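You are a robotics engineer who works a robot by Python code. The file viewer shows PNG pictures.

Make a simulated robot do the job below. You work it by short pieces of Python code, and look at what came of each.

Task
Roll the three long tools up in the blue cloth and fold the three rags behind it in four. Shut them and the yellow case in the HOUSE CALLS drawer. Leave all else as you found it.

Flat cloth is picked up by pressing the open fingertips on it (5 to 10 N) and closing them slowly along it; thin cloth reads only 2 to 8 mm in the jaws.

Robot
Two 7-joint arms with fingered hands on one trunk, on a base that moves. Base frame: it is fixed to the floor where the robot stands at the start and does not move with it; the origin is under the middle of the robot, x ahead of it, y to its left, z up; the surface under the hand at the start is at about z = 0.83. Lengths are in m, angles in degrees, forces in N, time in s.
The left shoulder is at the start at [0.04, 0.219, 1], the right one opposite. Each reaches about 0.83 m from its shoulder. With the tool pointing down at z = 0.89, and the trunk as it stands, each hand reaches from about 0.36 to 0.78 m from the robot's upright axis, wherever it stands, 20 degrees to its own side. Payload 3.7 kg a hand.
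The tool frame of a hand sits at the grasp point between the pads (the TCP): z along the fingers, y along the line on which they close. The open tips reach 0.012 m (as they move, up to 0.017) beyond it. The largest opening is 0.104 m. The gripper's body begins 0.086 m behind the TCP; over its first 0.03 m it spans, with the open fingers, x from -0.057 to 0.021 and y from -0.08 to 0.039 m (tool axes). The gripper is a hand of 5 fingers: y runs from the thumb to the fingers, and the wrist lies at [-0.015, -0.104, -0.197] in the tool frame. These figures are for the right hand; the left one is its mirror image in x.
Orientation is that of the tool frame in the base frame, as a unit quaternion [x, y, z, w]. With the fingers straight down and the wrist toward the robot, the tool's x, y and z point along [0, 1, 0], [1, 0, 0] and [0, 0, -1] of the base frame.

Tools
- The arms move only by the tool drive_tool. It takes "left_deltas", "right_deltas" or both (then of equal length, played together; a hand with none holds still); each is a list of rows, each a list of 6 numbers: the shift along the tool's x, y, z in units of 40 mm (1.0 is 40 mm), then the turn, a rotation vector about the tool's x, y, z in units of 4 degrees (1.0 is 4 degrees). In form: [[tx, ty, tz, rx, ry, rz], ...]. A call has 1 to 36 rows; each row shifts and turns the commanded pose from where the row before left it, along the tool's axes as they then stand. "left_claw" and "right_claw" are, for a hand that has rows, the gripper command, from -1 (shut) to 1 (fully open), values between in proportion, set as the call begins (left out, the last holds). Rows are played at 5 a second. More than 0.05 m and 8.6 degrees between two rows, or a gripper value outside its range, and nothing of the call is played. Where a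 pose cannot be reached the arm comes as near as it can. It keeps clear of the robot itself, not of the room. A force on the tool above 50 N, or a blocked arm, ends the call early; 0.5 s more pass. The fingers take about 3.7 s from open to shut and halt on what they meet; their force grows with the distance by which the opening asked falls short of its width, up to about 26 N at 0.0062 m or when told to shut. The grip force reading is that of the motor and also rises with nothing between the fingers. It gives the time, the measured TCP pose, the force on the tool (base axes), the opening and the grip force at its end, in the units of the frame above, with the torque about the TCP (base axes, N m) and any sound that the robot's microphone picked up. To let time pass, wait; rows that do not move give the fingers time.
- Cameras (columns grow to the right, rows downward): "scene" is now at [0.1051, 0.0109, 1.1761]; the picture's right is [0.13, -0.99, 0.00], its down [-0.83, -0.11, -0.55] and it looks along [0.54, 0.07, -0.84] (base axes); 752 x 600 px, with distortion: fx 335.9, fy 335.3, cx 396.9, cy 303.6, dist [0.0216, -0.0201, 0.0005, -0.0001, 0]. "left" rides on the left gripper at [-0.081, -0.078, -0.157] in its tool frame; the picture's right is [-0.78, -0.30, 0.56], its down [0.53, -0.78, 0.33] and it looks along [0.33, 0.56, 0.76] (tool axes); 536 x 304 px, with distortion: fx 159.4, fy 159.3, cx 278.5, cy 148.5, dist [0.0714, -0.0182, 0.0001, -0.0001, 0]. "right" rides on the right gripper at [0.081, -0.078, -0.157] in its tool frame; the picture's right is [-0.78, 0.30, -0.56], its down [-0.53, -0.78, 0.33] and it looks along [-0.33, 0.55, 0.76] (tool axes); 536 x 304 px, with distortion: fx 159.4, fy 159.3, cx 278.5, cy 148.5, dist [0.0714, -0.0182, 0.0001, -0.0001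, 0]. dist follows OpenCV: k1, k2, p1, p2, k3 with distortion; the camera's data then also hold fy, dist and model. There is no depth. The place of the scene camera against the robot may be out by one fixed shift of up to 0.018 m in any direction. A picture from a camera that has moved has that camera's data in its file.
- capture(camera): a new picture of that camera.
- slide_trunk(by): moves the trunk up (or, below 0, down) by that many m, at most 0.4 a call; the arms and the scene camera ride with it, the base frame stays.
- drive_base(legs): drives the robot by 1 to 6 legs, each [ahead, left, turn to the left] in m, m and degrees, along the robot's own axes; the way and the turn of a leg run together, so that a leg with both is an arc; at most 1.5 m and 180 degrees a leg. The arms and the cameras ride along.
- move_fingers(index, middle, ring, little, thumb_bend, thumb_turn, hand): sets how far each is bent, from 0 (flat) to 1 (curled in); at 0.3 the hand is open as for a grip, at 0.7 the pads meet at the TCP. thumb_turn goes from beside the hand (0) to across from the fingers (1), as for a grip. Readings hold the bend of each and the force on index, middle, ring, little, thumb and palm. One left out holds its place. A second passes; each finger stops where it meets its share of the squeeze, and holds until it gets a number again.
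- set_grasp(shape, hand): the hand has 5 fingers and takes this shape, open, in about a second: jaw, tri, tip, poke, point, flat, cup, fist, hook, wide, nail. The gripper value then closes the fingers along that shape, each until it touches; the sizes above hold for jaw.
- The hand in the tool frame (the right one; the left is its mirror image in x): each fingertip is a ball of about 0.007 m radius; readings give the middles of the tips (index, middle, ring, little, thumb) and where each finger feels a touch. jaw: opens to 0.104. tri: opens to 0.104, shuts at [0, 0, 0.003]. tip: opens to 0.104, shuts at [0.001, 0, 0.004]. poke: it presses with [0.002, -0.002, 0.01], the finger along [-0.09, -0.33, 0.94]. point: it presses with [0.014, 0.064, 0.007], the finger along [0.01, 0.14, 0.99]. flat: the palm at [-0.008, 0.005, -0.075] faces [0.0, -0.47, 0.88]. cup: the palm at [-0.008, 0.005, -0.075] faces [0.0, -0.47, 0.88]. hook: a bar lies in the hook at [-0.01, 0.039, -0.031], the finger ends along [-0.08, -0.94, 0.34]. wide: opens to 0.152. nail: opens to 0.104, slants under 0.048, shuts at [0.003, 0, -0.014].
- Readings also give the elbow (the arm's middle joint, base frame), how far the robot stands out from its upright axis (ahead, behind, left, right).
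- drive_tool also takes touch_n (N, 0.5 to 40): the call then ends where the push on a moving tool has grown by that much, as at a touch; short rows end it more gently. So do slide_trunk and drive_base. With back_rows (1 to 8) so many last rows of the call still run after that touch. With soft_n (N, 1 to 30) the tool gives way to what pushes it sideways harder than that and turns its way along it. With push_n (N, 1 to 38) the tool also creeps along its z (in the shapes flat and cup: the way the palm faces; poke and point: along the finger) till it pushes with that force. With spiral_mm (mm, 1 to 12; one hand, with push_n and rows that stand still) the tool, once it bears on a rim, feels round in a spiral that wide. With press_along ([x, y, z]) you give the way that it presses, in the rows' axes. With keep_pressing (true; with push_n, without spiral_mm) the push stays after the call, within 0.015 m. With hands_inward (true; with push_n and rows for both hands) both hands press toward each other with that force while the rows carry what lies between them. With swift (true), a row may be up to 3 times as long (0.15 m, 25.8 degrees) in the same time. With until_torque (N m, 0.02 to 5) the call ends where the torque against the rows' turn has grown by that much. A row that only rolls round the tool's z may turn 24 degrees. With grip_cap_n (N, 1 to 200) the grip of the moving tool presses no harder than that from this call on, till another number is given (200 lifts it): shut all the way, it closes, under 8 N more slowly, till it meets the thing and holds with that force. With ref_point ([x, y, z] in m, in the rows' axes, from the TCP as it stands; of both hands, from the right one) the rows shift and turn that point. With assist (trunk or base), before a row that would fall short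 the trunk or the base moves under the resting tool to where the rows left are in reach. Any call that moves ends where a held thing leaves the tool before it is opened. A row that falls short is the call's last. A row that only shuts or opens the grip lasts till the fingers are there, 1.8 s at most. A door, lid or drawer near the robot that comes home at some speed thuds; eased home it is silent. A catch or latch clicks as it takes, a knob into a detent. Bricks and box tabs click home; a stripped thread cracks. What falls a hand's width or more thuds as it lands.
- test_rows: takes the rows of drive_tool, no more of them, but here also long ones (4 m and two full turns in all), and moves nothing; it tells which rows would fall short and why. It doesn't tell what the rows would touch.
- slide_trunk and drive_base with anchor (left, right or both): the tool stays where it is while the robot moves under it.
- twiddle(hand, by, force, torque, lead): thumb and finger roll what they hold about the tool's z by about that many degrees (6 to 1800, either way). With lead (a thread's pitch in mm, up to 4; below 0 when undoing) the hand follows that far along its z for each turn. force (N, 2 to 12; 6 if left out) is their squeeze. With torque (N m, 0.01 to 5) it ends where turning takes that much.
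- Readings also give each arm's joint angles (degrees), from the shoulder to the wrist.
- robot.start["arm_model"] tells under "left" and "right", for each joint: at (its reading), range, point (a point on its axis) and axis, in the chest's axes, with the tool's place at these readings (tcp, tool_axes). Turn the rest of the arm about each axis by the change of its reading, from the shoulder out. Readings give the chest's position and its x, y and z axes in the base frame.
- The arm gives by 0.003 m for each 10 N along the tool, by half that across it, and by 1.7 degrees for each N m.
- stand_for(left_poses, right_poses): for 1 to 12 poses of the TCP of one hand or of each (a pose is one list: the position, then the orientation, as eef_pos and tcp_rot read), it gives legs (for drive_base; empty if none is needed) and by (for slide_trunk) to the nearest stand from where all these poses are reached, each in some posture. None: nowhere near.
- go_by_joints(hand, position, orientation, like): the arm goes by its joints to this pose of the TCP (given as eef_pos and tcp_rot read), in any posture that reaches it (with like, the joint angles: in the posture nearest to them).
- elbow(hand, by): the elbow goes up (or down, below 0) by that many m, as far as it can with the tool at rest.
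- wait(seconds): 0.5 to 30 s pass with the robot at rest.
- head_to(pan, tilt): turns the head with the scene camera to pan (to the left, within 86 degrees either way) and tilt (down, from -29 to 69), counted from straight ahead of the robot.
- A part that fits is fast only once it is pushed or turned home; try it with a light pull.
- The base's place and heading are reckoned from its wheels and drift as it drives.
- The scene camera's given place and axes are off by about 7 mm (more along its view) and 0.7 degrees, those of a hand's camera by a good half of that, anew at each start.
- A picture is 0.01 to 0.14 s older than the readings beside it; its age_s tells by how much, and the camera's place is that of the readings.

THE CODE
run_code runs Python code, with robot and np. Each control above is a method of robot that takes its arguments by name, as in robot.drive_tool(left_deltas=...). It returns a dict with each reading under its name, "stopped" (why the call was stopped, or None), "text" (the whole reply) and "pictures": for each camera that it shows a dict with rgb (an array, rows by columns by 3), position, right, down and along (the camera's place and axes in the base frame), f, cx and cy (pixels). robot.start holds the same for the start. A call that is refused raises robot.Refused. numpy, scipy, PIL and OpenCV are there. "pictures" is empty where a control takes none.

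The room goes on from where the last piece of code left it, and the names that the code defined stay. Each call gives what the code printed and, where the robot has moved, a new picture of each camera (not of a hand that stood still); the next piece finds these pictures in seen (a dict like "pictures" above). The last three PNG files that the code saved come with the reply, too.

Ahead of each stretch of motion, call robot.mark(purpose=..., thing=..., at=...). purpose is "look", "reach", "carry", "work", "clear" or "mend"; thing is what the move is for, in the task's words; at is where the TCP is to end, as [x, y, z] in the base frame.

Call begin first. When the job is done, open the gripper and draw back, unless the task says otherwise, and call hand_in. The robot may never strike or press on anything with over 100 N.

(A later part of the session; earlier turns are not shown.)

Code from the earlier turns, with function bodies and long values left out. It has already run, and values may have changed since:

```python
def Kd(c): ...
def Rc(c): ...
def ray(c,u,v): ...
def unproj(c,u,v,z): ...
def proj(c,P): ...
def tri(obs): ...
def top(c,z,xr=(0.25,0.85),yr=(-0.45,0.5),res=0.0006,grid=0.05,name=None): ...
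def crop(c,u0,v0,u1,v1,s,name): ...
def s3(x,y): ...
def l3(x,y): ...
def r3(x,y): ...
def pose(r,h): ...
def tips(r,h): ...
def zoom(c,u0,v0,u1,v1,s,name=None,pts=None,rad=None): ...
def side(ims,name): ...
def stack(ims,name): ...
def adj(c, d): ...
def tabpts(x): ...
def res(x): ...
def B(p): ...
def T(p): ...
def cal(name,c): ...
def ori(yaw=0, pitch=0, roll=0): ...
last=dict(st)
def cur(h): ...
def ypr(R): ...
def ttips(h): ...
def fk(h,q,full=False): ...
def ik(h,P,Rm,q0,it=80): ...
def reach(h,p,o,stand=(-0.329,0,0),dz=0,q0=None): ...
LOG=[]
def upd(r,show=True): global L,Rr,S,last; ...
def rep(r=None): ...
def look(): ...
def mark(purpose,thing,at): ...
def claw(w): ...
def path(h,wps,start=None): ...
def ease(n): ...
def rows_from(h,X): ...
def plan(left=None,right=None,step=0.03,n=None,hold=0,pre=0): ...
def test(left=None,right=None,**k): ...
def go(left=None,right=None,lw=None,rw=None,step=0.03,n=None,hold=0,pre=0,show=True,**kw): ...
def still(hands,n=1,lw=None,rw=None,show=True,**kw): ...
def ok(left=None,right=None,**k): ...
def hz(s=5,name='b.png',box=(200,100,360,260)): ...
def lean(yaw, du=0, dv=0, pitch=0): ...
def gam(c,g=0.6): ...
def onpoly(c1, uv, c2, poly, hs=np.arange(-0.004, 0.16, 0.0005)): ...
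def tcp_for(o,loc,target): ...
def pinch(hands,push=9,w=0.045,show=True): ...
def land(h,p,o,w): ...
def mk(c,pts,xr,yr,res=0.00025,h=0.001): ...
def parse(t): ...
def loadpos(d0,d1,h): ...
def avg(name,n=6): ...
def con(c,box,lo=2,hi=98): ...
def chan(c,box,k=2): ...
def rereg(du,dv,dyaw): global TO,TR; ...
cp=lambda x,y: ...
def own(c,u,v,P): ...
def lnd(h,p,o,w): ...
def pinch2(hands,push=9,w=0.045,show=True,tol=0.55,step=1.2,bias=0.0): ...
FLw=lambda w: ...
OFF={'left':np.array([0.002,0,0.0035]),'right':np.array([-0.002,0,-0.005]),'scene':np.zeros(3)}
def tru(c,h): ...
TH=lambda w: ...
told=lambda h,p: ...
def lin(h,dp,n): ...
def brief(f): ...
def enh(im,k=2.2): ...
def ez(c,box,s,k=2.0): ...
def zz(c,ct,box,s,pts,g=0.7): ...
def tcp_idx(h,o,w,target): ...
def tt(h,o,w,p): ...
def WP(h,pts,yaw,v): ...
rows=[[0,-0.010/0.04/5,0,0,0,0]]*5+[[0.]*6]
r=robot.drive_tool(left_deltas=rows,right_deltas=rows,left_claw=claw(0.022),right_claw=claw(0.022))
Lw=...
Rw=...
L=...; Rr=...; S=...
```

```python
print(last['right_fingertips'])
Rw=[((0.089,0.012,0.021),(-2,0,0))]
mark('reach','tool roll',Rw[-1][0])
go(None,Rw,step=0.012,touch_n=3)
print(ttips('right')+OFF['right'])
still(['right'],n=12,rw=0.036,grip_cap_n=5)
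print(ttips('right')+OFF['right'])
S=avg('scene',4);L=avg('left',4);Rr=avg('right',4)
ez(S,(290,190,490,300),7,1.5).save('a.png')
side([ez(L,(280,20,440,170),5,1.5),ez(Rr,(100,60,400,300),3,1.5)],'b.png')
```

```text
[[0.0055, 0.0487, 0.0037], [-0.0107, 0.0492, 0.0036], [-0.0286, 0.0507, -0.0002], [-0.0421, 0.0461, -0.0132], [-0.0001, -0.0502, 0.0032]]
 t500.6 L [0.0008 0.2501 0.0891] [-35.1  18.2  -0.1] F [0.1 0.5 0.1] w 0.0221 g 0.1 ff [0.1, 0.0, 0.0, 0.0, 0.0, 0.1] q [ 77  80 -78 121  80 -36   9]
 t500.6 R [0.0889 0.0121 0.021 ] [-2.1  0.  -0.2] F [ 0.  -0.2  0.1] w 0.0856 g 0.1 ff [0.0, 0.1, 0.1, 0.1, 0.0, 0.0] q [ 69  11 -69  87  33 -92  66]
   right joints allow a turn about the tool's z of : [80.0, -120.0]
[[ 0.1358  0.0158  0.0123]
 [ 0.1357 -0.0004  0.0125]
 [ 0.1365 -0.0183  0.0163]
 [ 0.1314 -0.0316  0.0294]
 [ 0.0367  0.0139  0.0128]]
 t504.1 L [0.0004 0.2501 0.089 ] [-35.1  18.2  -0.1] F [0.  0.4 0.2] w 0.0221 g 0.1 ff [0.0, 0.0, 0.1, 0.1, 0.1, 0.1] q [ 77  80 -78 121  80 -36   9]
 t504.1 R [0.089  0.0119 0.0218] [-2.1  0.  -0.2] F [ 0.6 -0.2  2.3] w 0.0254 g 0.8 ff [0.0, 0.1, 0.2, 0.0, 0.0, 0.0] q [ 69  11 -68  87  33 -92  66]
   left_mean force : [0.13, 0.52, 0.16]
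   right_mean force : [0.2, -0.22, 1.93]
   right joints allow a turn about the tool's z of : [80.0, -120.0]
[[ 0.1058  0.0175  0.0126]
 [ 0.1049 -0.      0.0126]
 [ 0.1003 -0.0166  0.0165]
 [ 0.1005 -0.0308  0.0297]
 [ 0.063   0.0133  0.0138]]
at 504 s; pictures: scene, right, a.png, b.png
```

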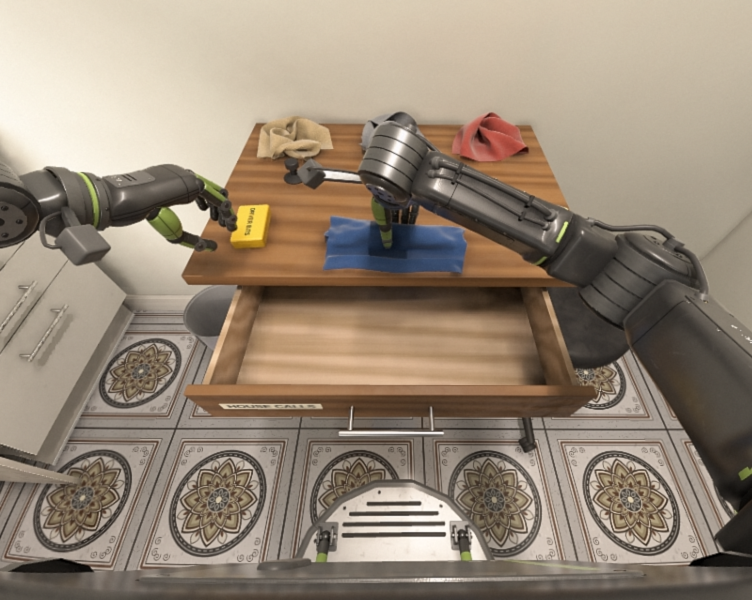

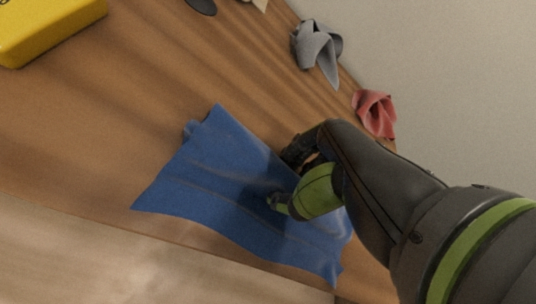

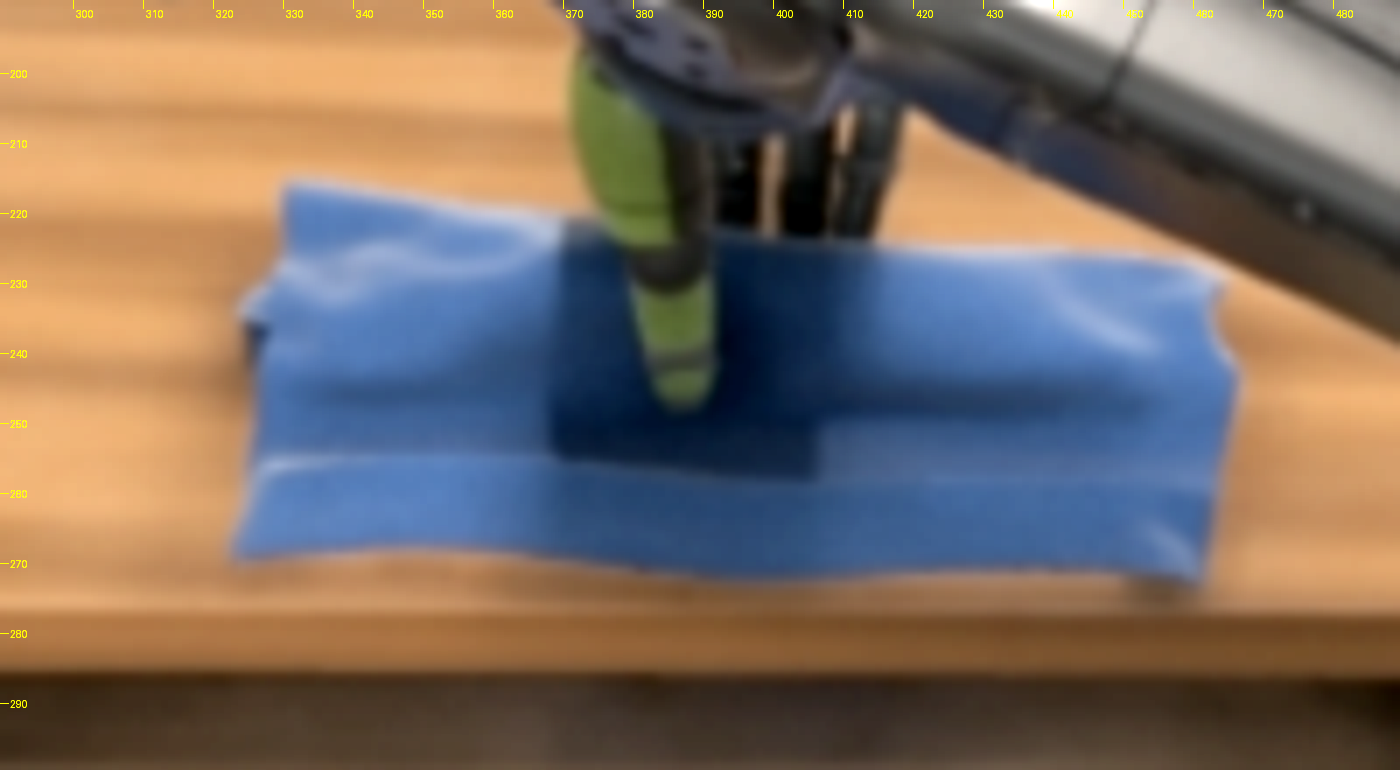

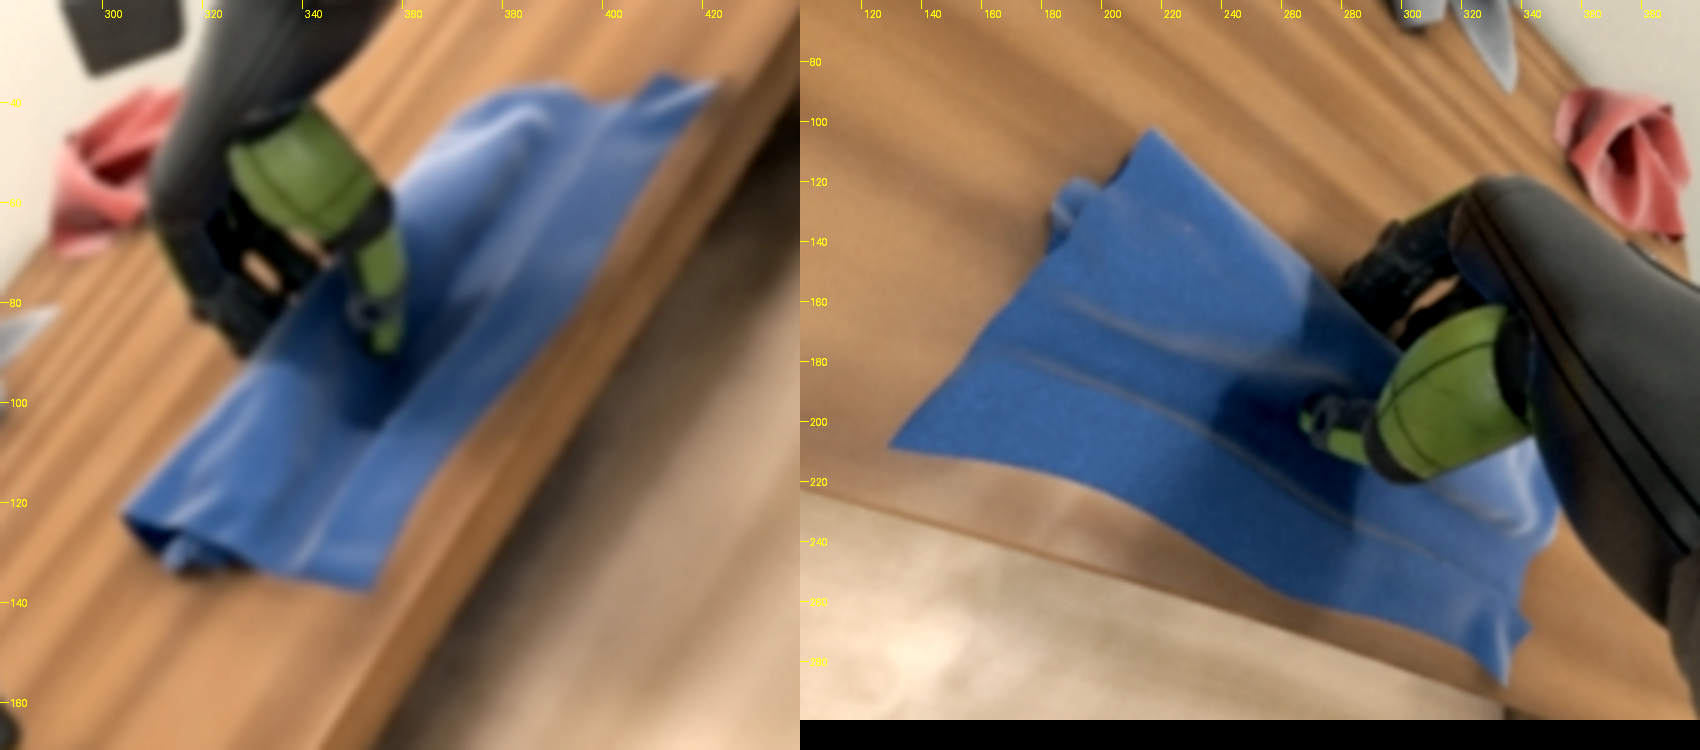

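```python
mark('carry','tool roll',(0.089,0.012,0.08))
go(None,[((0.089,0.012,0.036),(-2,0,0))],step=0.005,hold=3)
print(ttips('right')+OFF['right'])
S=avg('scene',4);L=avg('left',4);Rr=avg('right',4)
ez(S,(290,190,490,300),7,1.5).save('a.png')
side([ez(L,(280,20,440,170),5,1.5),ez(Rr,(100,60,400,300),3,1.5)],'b.png')
```

```text
t505.8 L [0.0005 0.2501 0.0891] [-35.1  18.2  -0.1] F [0.  0.5 0.3] w 0.0221 g 0.1 ff [0.0, 0.0, 0.1, 0.1, 0.0, 0.0] q [ 77  80 -78 121  80 -36   9]
 t505.8 R [0.0895 0.0117 0.0356] [-1.7 -0.1  0.2] F [ 0.  -0.2 -0.1] w 0.0246 g 0.2 ff [0.0, 0.0, 0.1, 0.1, 0.1, 0.0] q [ 71  11 -68  88  35 -92  66]
   left_mean force : [0.11, 0.53, 0.23]
   right_mean force : [0.02, -0.13, -0.09]
   right joints allow a turn about the tool's z of : [90.0, -120.0]
[[ 0.1053  0.0167  0.0272]
 [ 0.1054  0.      0.0262]
 [ 0.1001 -0.0163  0.0307]
 [ 0.1013 -0.0309  0.0431]
 [ 0.0658  0.0134  0.0276]]
at 506 s; pictures: scene, right, a.png, b.png
```

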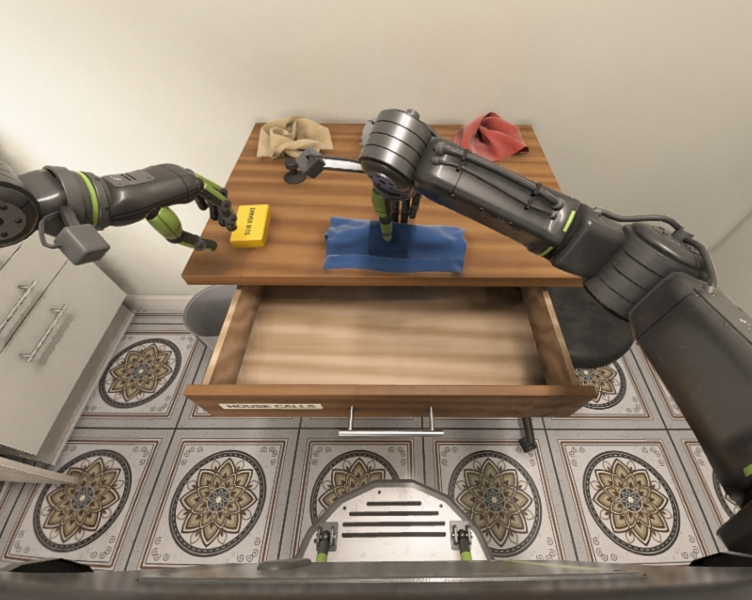

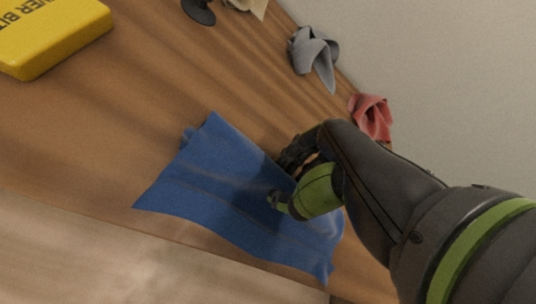

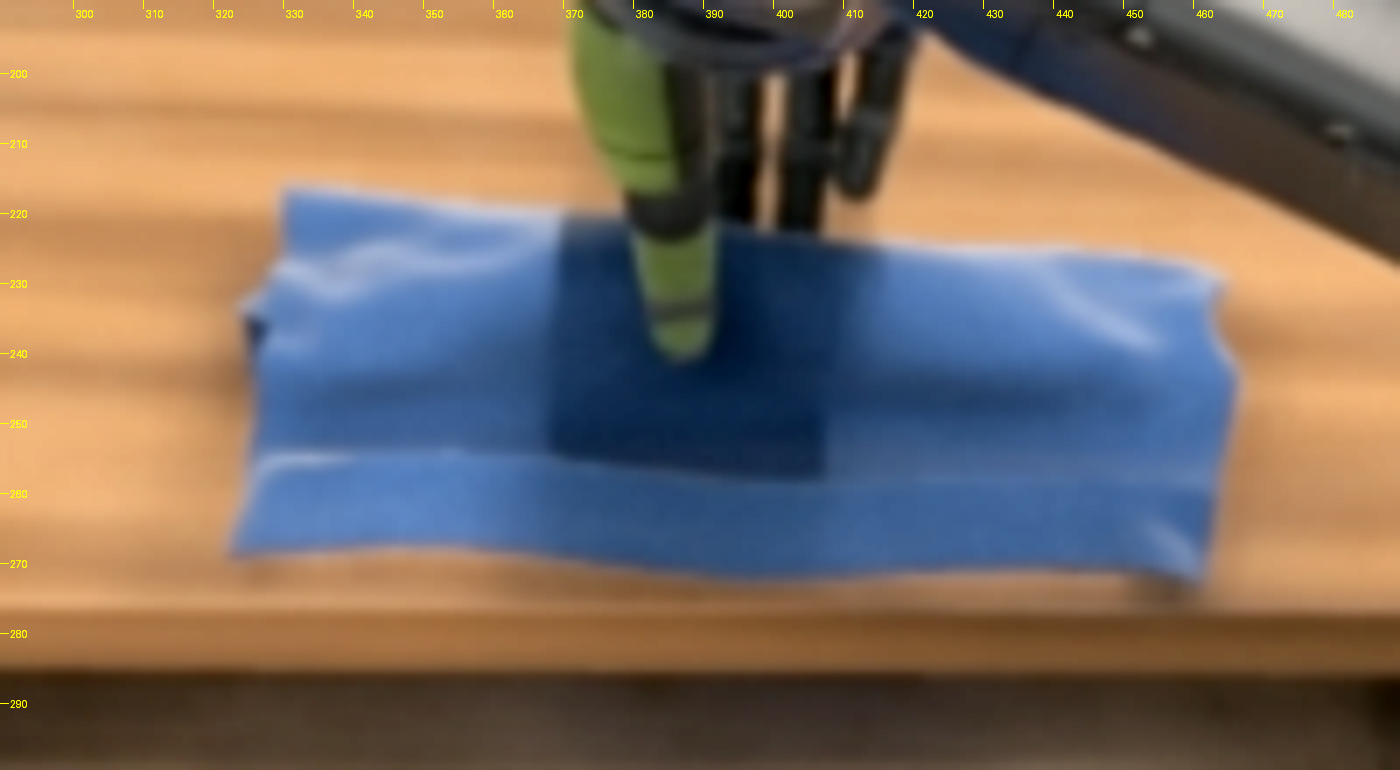

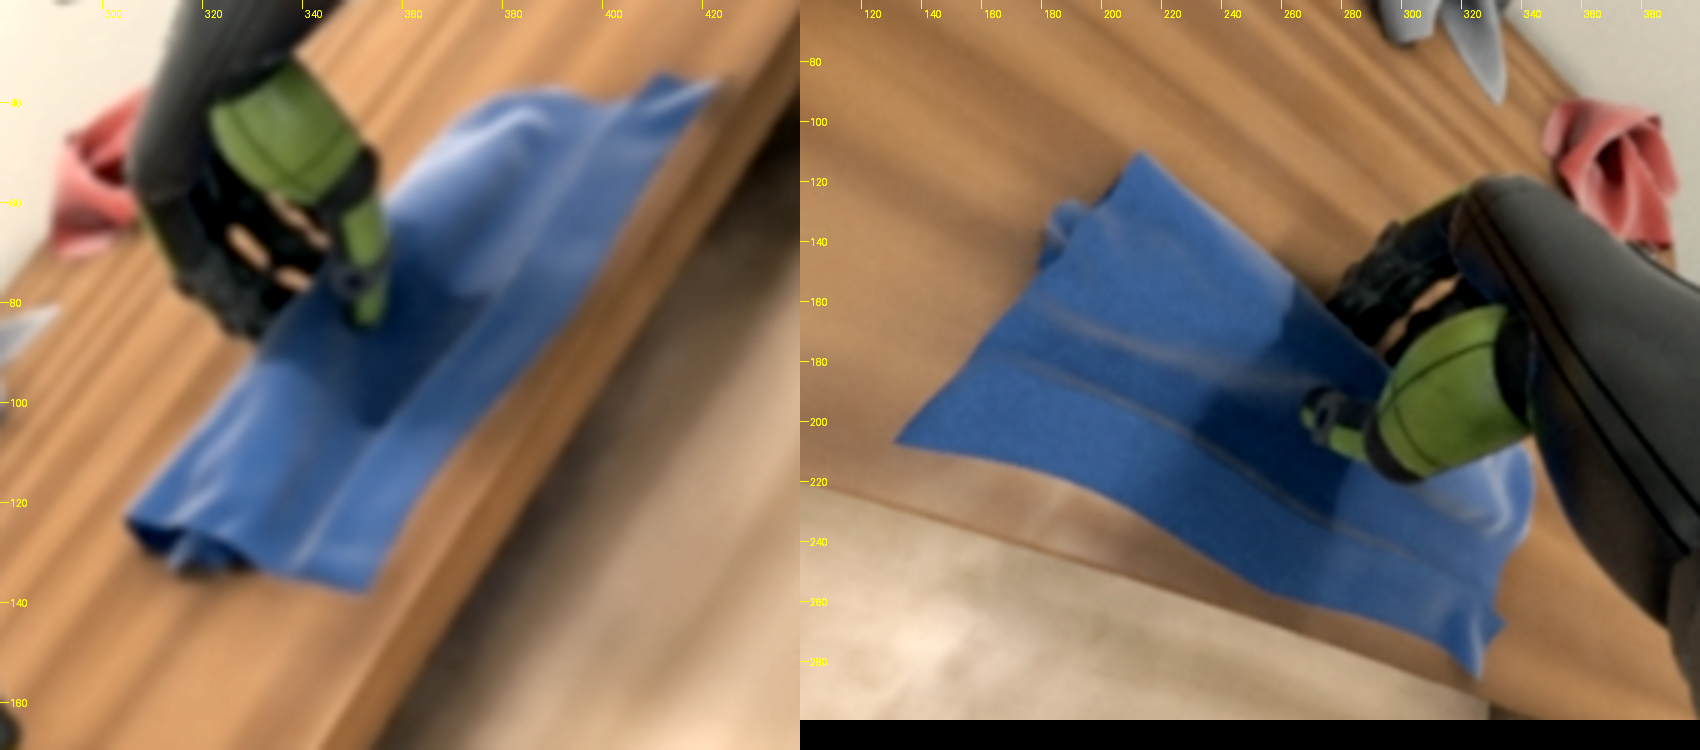

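```python
mark('mend','tool roll',(0.088,0.012,0.0195))
go(None,[((0.088,0.012,0.0195),(-2,0,0))],rw=0.052,pre=4,step=0.006,grip_cap_n=6)
still(['right'],n=12,rw=0.0,grip_cap_n=6)
print(ttips('right')+OFF['right'])
S=avg('scene',4);L=avg('left',4);Rr=avg('right',4)
ez(S,(290,190,490,300),7,1.5).save('a.png')
side([ez(L,(280,20,440,170),5,1.5),ez(Rr,(100,60,400,300),3,1.5)],'b.png')
```

```text
t508.5 L [0.0005 0.2501 0.089 ] [-35.1  18.2  -0.1] F [-0.   0.6  0.3] w 0.0221 g 0.1 ff [0.0, 0.1, 0.1, 0.0, 0.0, 0.1] q [ 77  80 -78 121  80 -36   9]
 t508.5 R [0.0882 0.0122 0.0192] [-2.1 -0.3  0.2] F [ 0.2 -0.4  0.2] w 0.0505 g 0.1 ff [0.0, 0.0, 0.1, 0.0, 0.0, 0.1] q [ 69  11 -69  88  34 -91  67]
   right joints allow a turn about the tool's z of : [90.0, -120.0]
 t512.5 L [0.0001 0.2504 0.0889] [-35.1  18.2  -0.1] F [0.1 0.4 0.2] w 0.0221 g 0.2 ff [0.0, 0.0, 0.1, 0.0, 0.0, 0.0] q [ 77  80 -78 121  80 -36   9]
 t512.5 R [0.088  0.0132 0.0223] [-2.1 -0.1  0.2] F [0.1 0.  4.7] w 0.0057 g 5.1 ff [0.4, 0.4, 0.0, 0.0, 0.0, 0.0] q [ 70  11 -69  88  34 -91  67]
   left_mean force : [0.19, 0.44, 0.2]
   right_mean force : [0.14, -0.18, 4.61]
   right_touch : [None, [-0.0114, 0.0085, 0.0096], None, None, None]
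   right joints allow a turn about the tool's z of : [90.0, -120.0]
[[ 0.0941  0.0189  0.0123]
 [ 0.0919  0.0021  0.0143]
 [ 0.0922 -0.015   0.0162]
 [ 0.0888 -0.0302  0.029 ]
 [ 0.0727  0.0161  0.0155]]
at 513 s; pictures: scene, right, a.png, b.png
```

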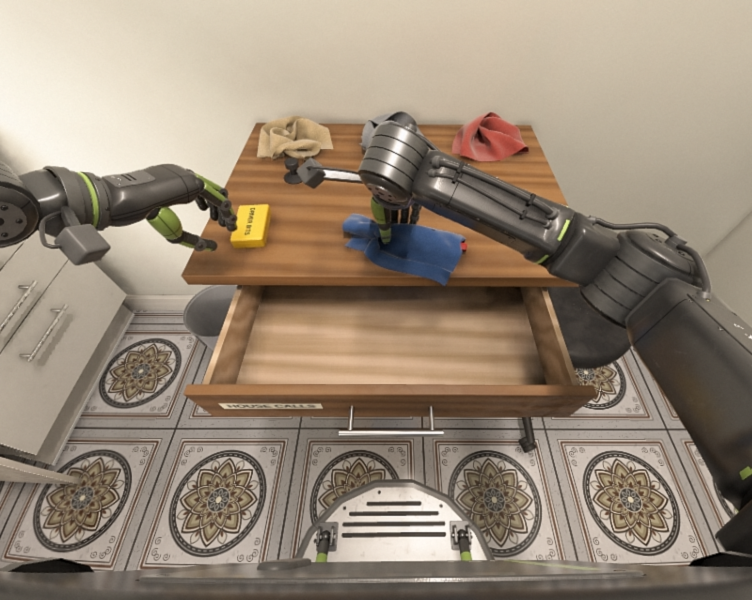

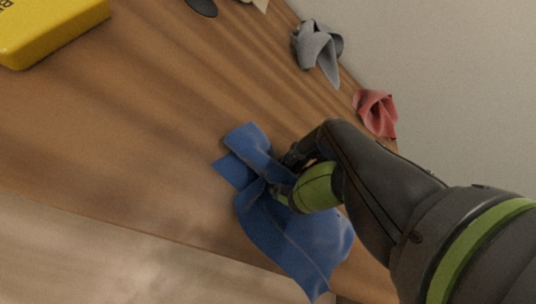

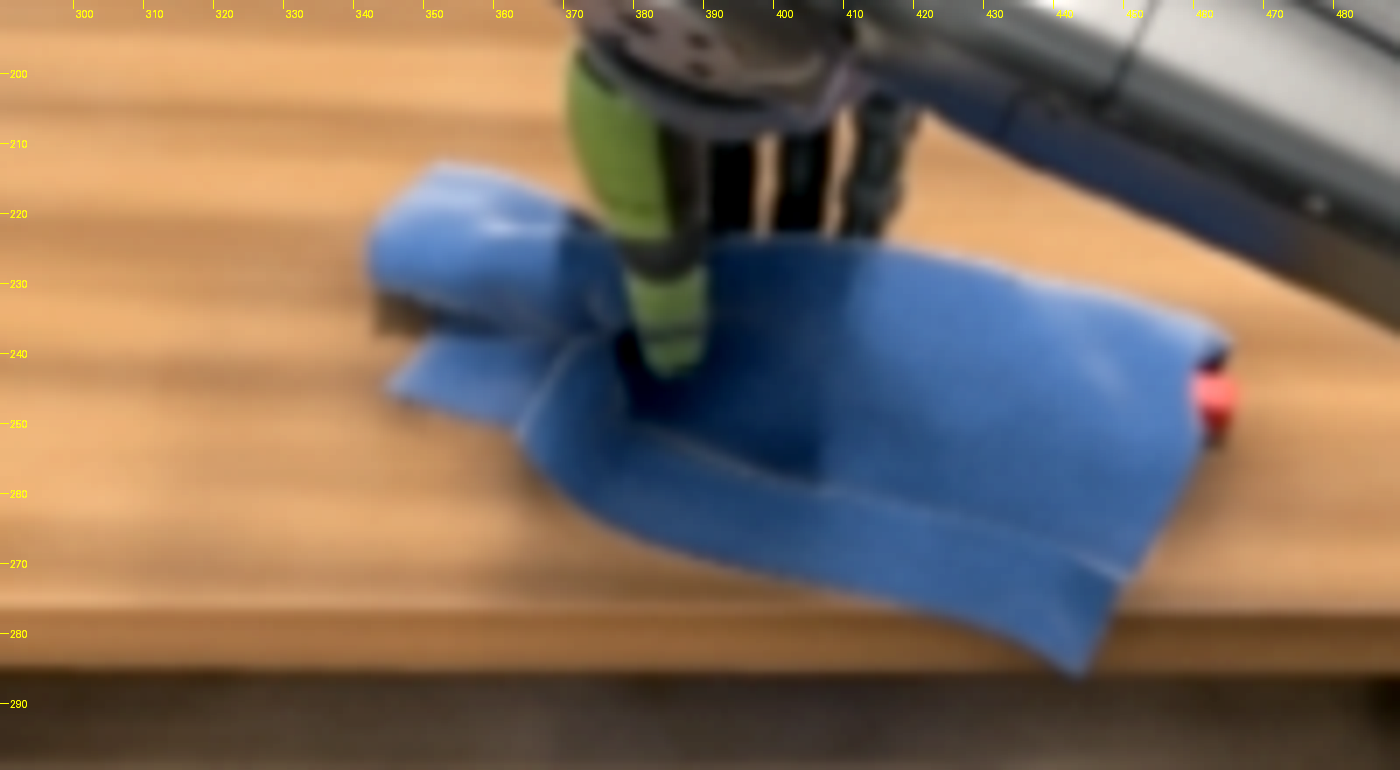

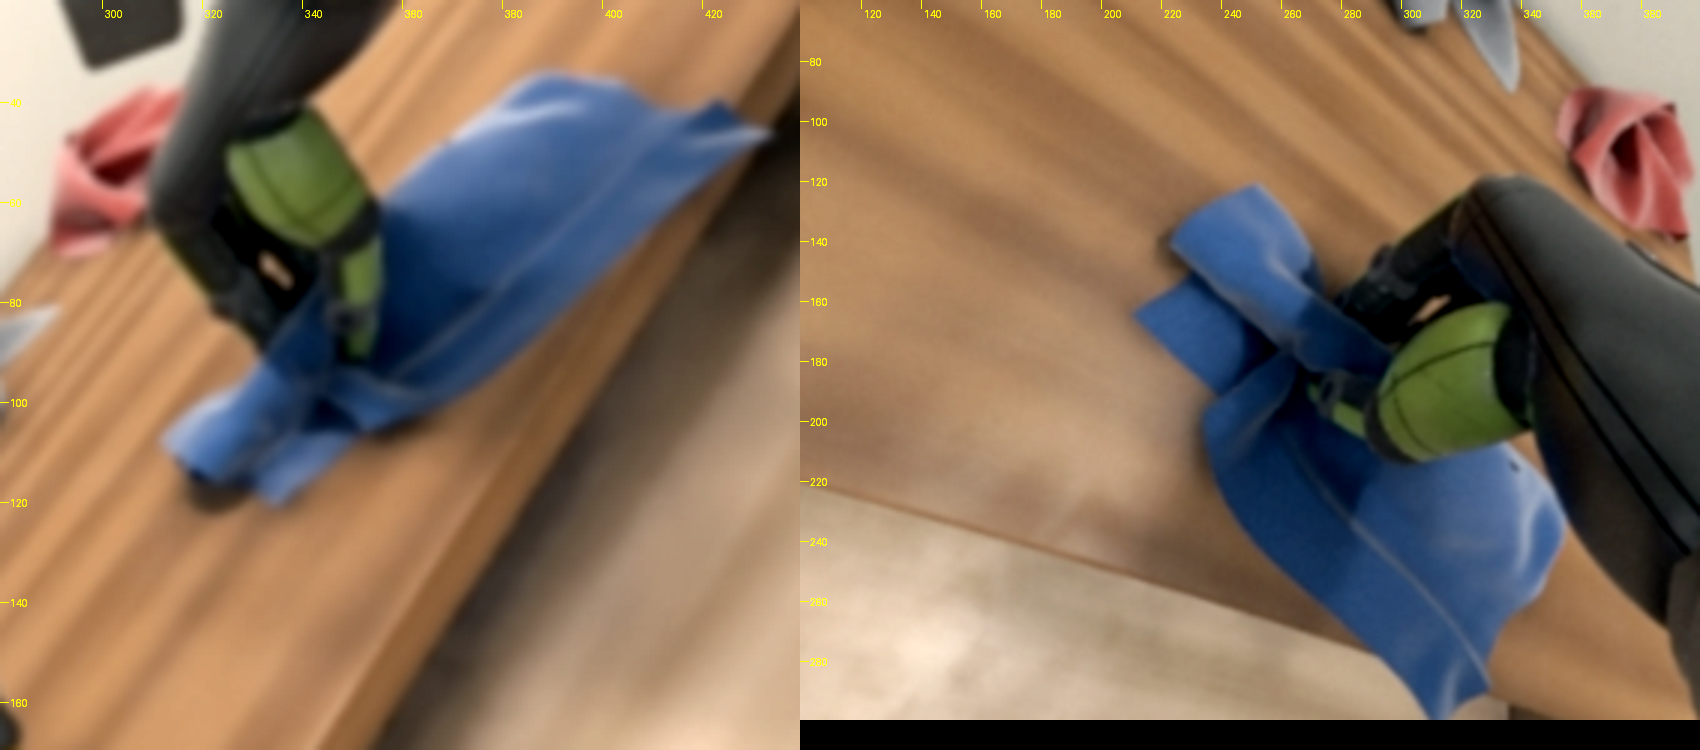

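```python
print(LOG[-1][:1500])
S=avg('scene',8);L=avg('left',8);Rr=avg('right',8)
top(gam(S,0.6),0.012,(-0.04,0.17),(-0.17,0.15),res=0.00025,grid=0.02,name='a.png')
side([enh(zoom(gam(L,0.6),300,50,400,130,9),2),enh(zoom(gam(Rr,0.6),200,110,320,240,7),2)],'b.png')
```

```text
t: 512.5
left_eef_pos: [0.3796, 0.2958, 0.9189]
left_tcp_rot: [0.911, 0.38, 0.06, 0.146]
left_wrist_force: [0.2, 0.4, 0.2]
left_mean force: [0.19, 0.44, 0.2]
left_wrist_torque: [-0.02, 0.02, -0.02]
left_width: 0.0221
left_finger_force: 0.2
left_shape: jaw
left_bend: [0.61, 0.61, 0.61, 0.61, 0.62, 1.0]
left_finger forces: [0.0, 0.0, 0.1, 0.0, 0.0, 0.0]
left_fingertips: [[-0.0065, 0.0179, 0.004], [0.0109, 0.0174, 0.0039], [0.0281, 0.0197, 0.0005], [0.0431, 0.0202, -0.0116], [-0.0003, -0.0188, 0.0031]]
left_joint angles: [76.9, 80.3, -77.9, 121.1, 80.1, -35.8, 9.3]
left_elbow: [0.0719, 0.6301, 1.0739]
right_eef_pos: [0.4266, 0.0473, 0.8523]
right_tcp_rot: [0.776, 0.631, 0.001, -0.002]
right_wrist_force: [0.1, 0.0, 4.7]
right_mean force: [0.14, -0.18, 4.61]
right_wrist_torque: [0.03, 0.03, -0.01]
right_width: 0.0057
right_finger_force: 5.1
right_shape: jaw
right_bend: [0.68, 0.7, 0.7, 0.71, 0.65, 1.0]
right_finger forces: [0.4, 0.4, 0.0, 0.0, 0.0, 0.0]
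right_fingertips: [[0.006, 0.0079, 0.005], [-0.0109, 0.0063, 0.003], [-0.028, 0.0072, 0.001], [-0.0432, 0.0044, -0.0119], [0.0024, -0.0134, 0.0019]]
right_touch: [-, [-0.0114, 0.0085, 0.0096], -, -, -]
right_joint angles: [69.5, 11.1, -69.1, 87.5, 33.6, -91.1, 67.1]
right_elbow: [0.1622, -0.1871, 0.983]
right joints allow a turn about the tool's z of: [90.0, -120.0]
trunk travel left (down, up): [-0.324, 0.148]
robot x, y, heading: [-0.1249, 0.1246, -9.6]
stands out: [0.61, 0.39, 0.6, 0.33]
chest position: [-0.1252, 0.1294, 1.0857]
at 515 s; pictures: a.png, b.png
```

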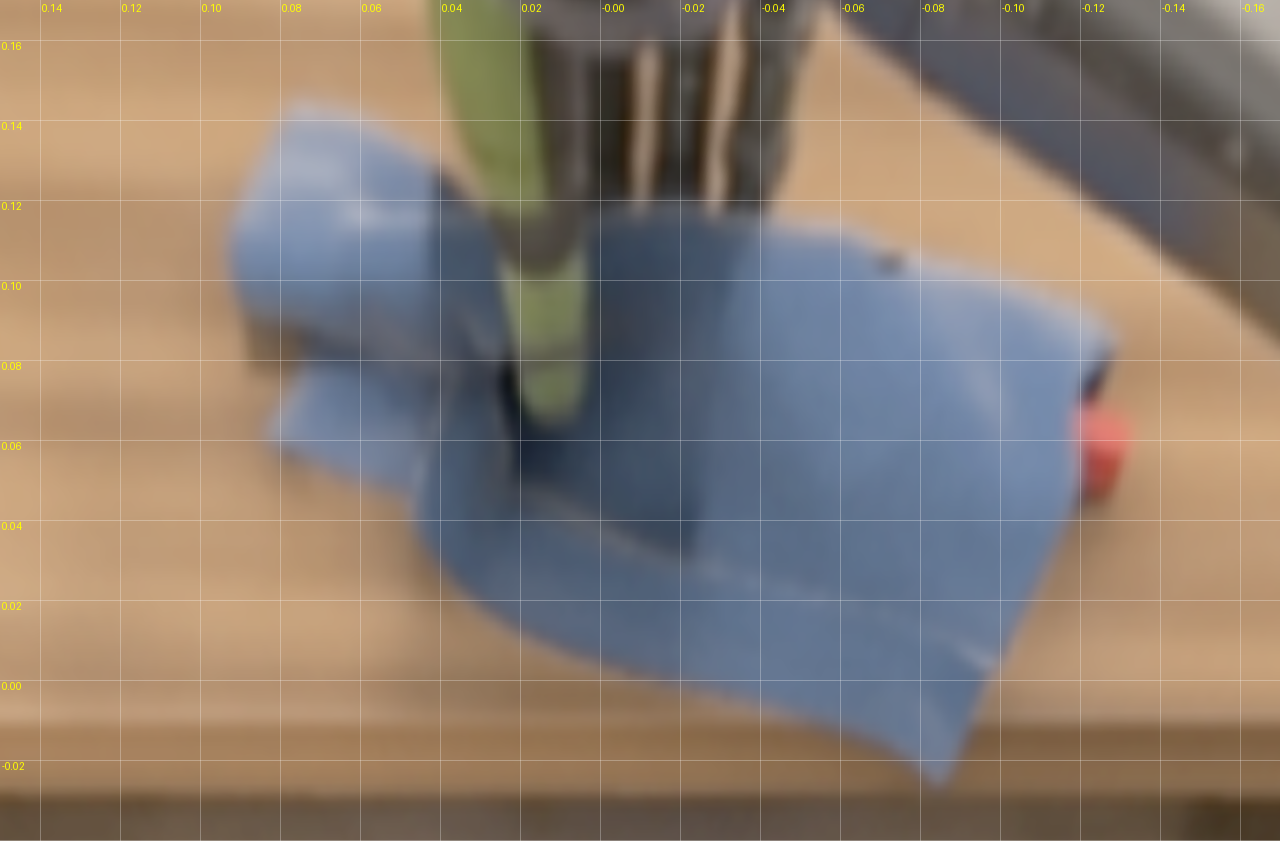

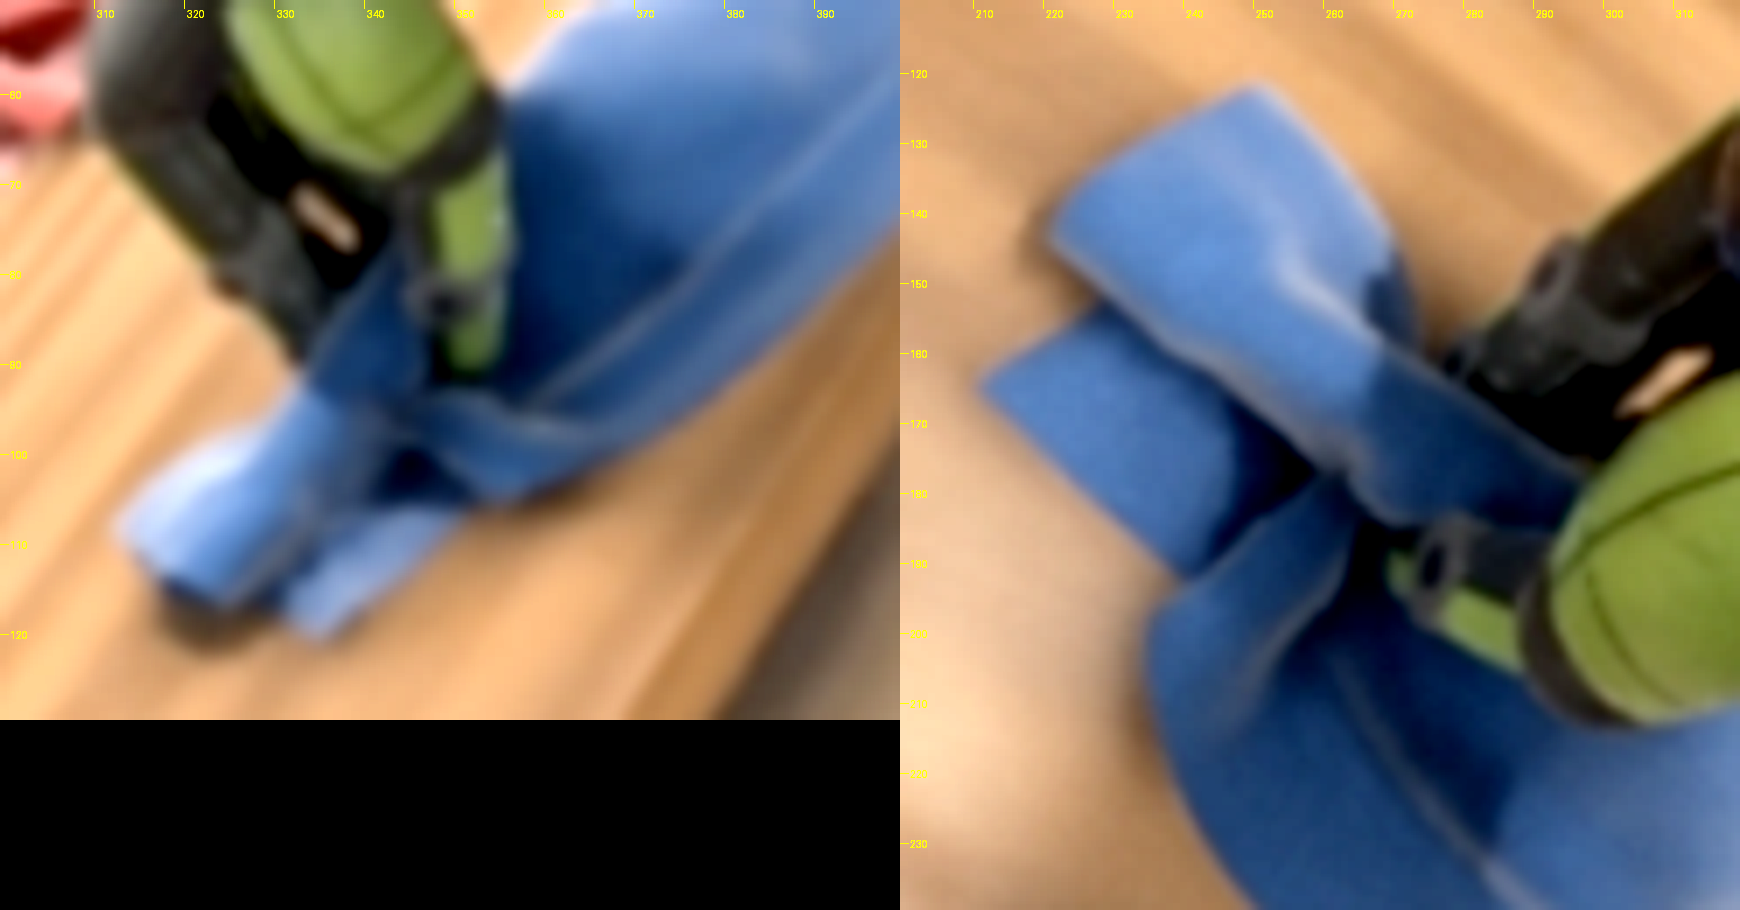

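```python
mark('mend','tool roll',(0.088,0.012,0.075))
go(None,[((0.088,0.013,0.026),(-2,0,0))],rw=0.06,n=7,show=False)
go(None,[((0.088,0.013,0.06),(-2,0,0)),((0.08,-0.02,0.11),(0,5,0))],step=0.02,hold=1)
S=avg('scene',6);L=avg('left',6);Rr=avg('right',6)
top(gam(S,0.6),0.012,(-0.04,0.17),(-0.17,0.15),res=0.00025,grid=0.02,name='a.png')
side([enh(zoom(gam(L,0.7),295,25,445,135,6),2),enh(zoom(gam(Rr,0.7),150,110,350,290,4),2)],'b.png')
```

```text
t520.4 L [0.0003 0.2506 0.0887] [-35.1  18.2  -0.1] F [0.2 0.3 0.2] w 0.0221 g 0.1 ff [0.1, 0.1, 0.0, 0.0, 0.0, 0.0] q [ 77  80 -78 121  80 -36   9]
 t520.4 R [ 0.0802 -0.0206  0.1109] [0.  5.3 0. ] F [ 0.1 -0.1  0.1] w 0.0602 g 0.0 ff [0.0, 0.0, 0.0, 0.0, 0.0, 0.1] q [ 76  17 -64  98  37 -98  64]
   right joints allow a turn about the tool's z of : [110.0, -140.0]
at 520 s; pictures: scene, right, a.png, b.png
```

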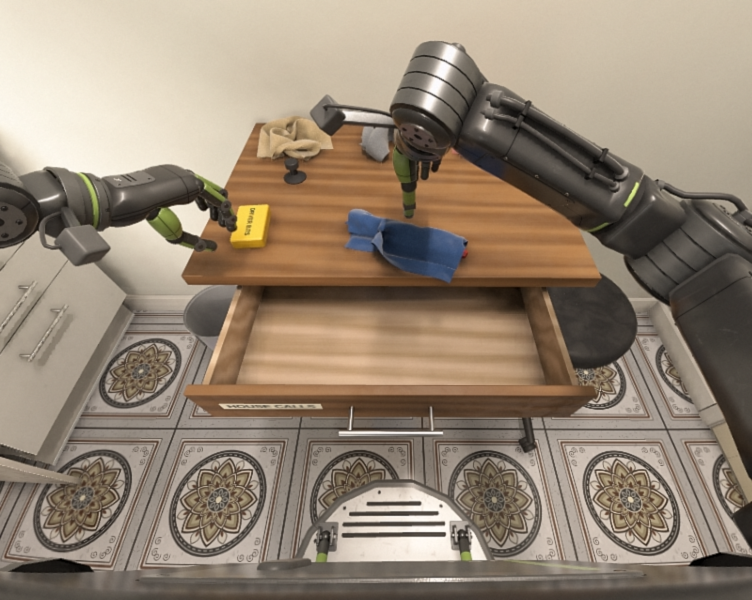

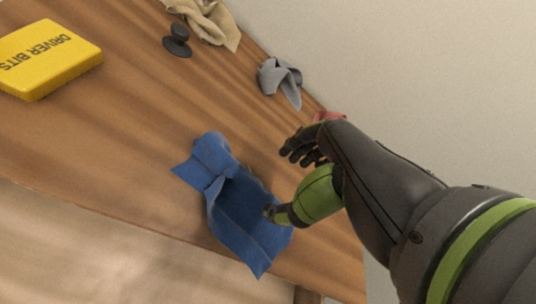

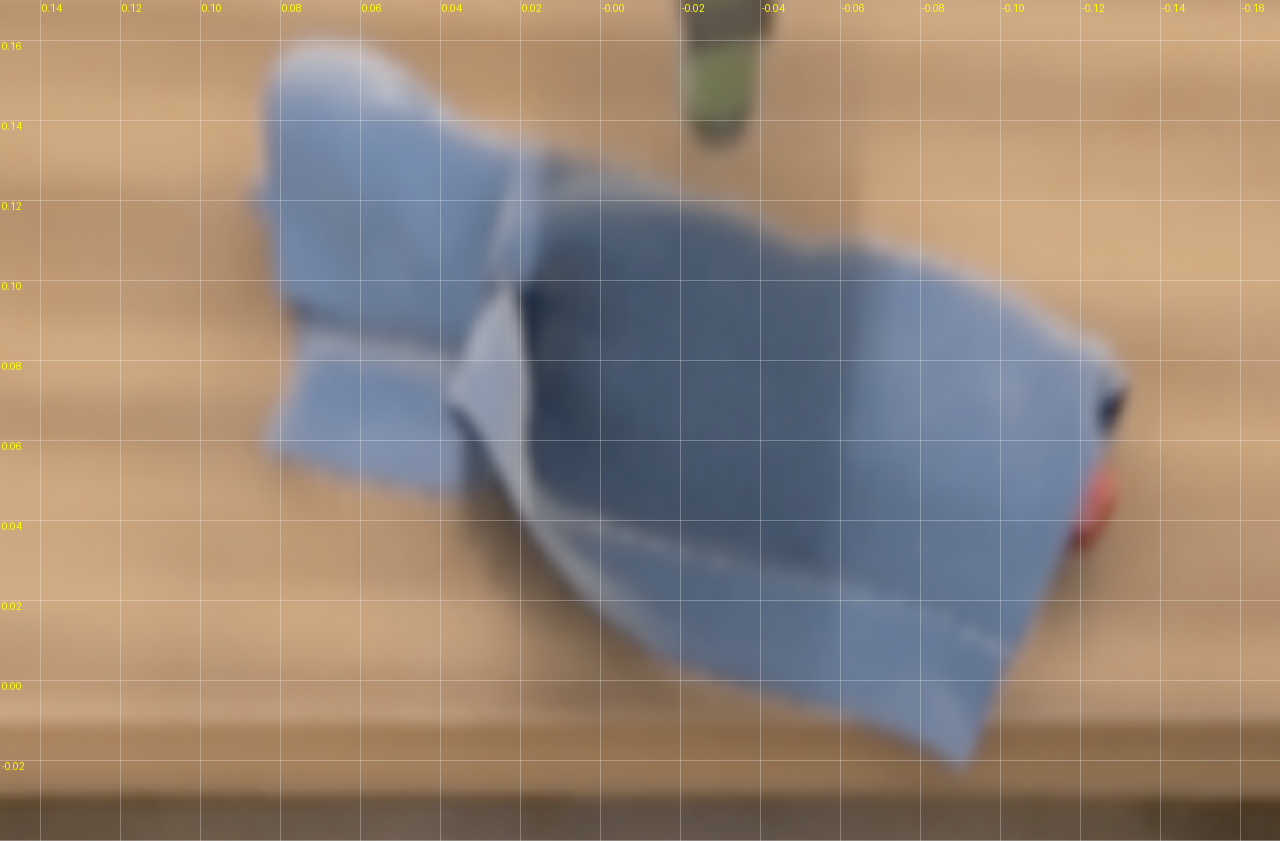

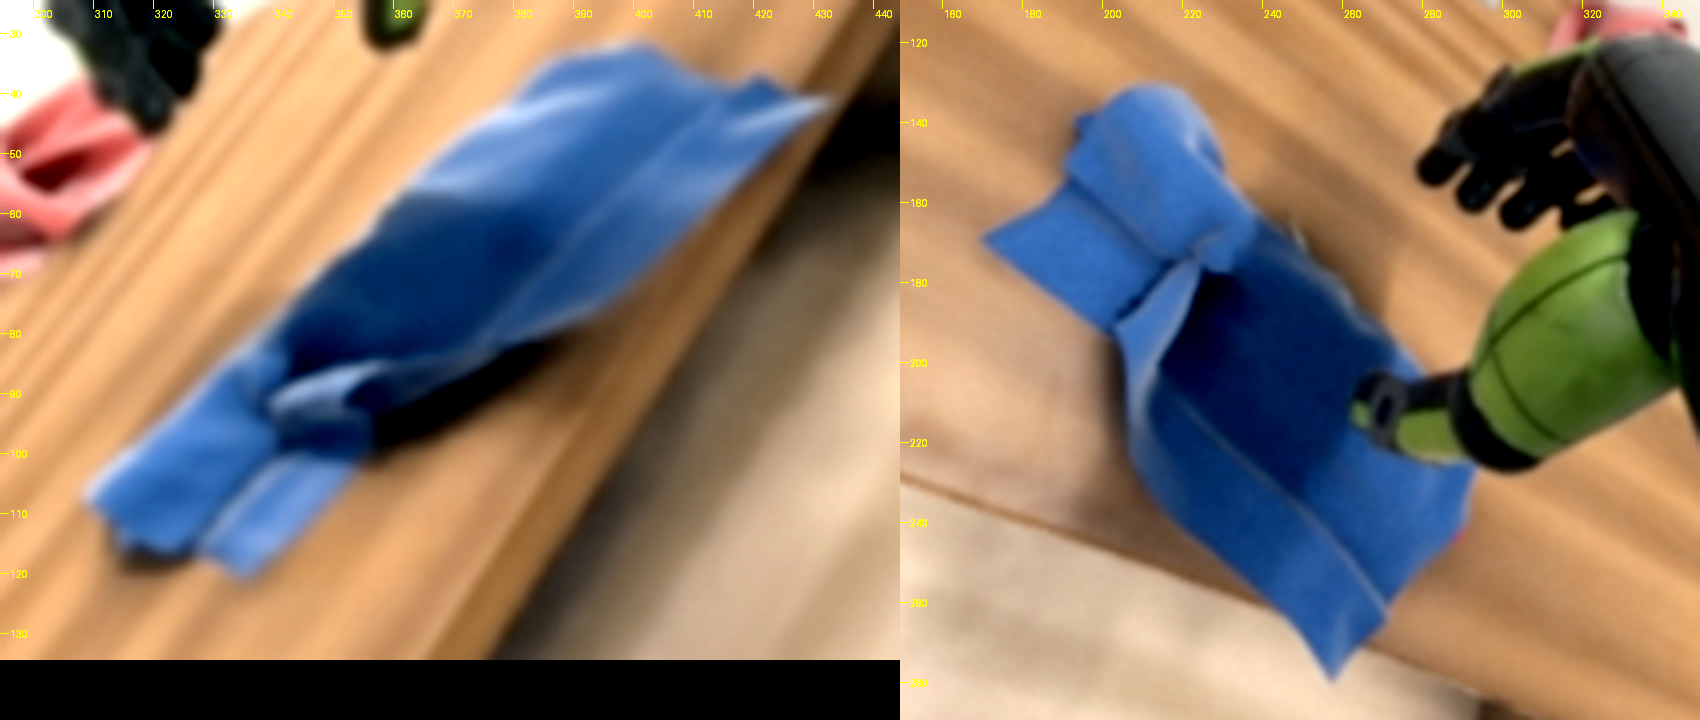

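```python
S=avg('scene',10);L=avg('left',10);Rr=avg('right',10)
print(last['t'])
enh(zoom(gam(Rr,0.55),165,120,290,225,12),2.5).save('a.png')
enh(zoom(gam(S,0.55),340,200,475,290,11),2.5).save('b.png')
enh(zoom(gam(L,0.6),300,60,390,130,14),2.5).save('c.png')
```

```text
520.4
at 520 s; pictures: a.png, b.png, c.png
```

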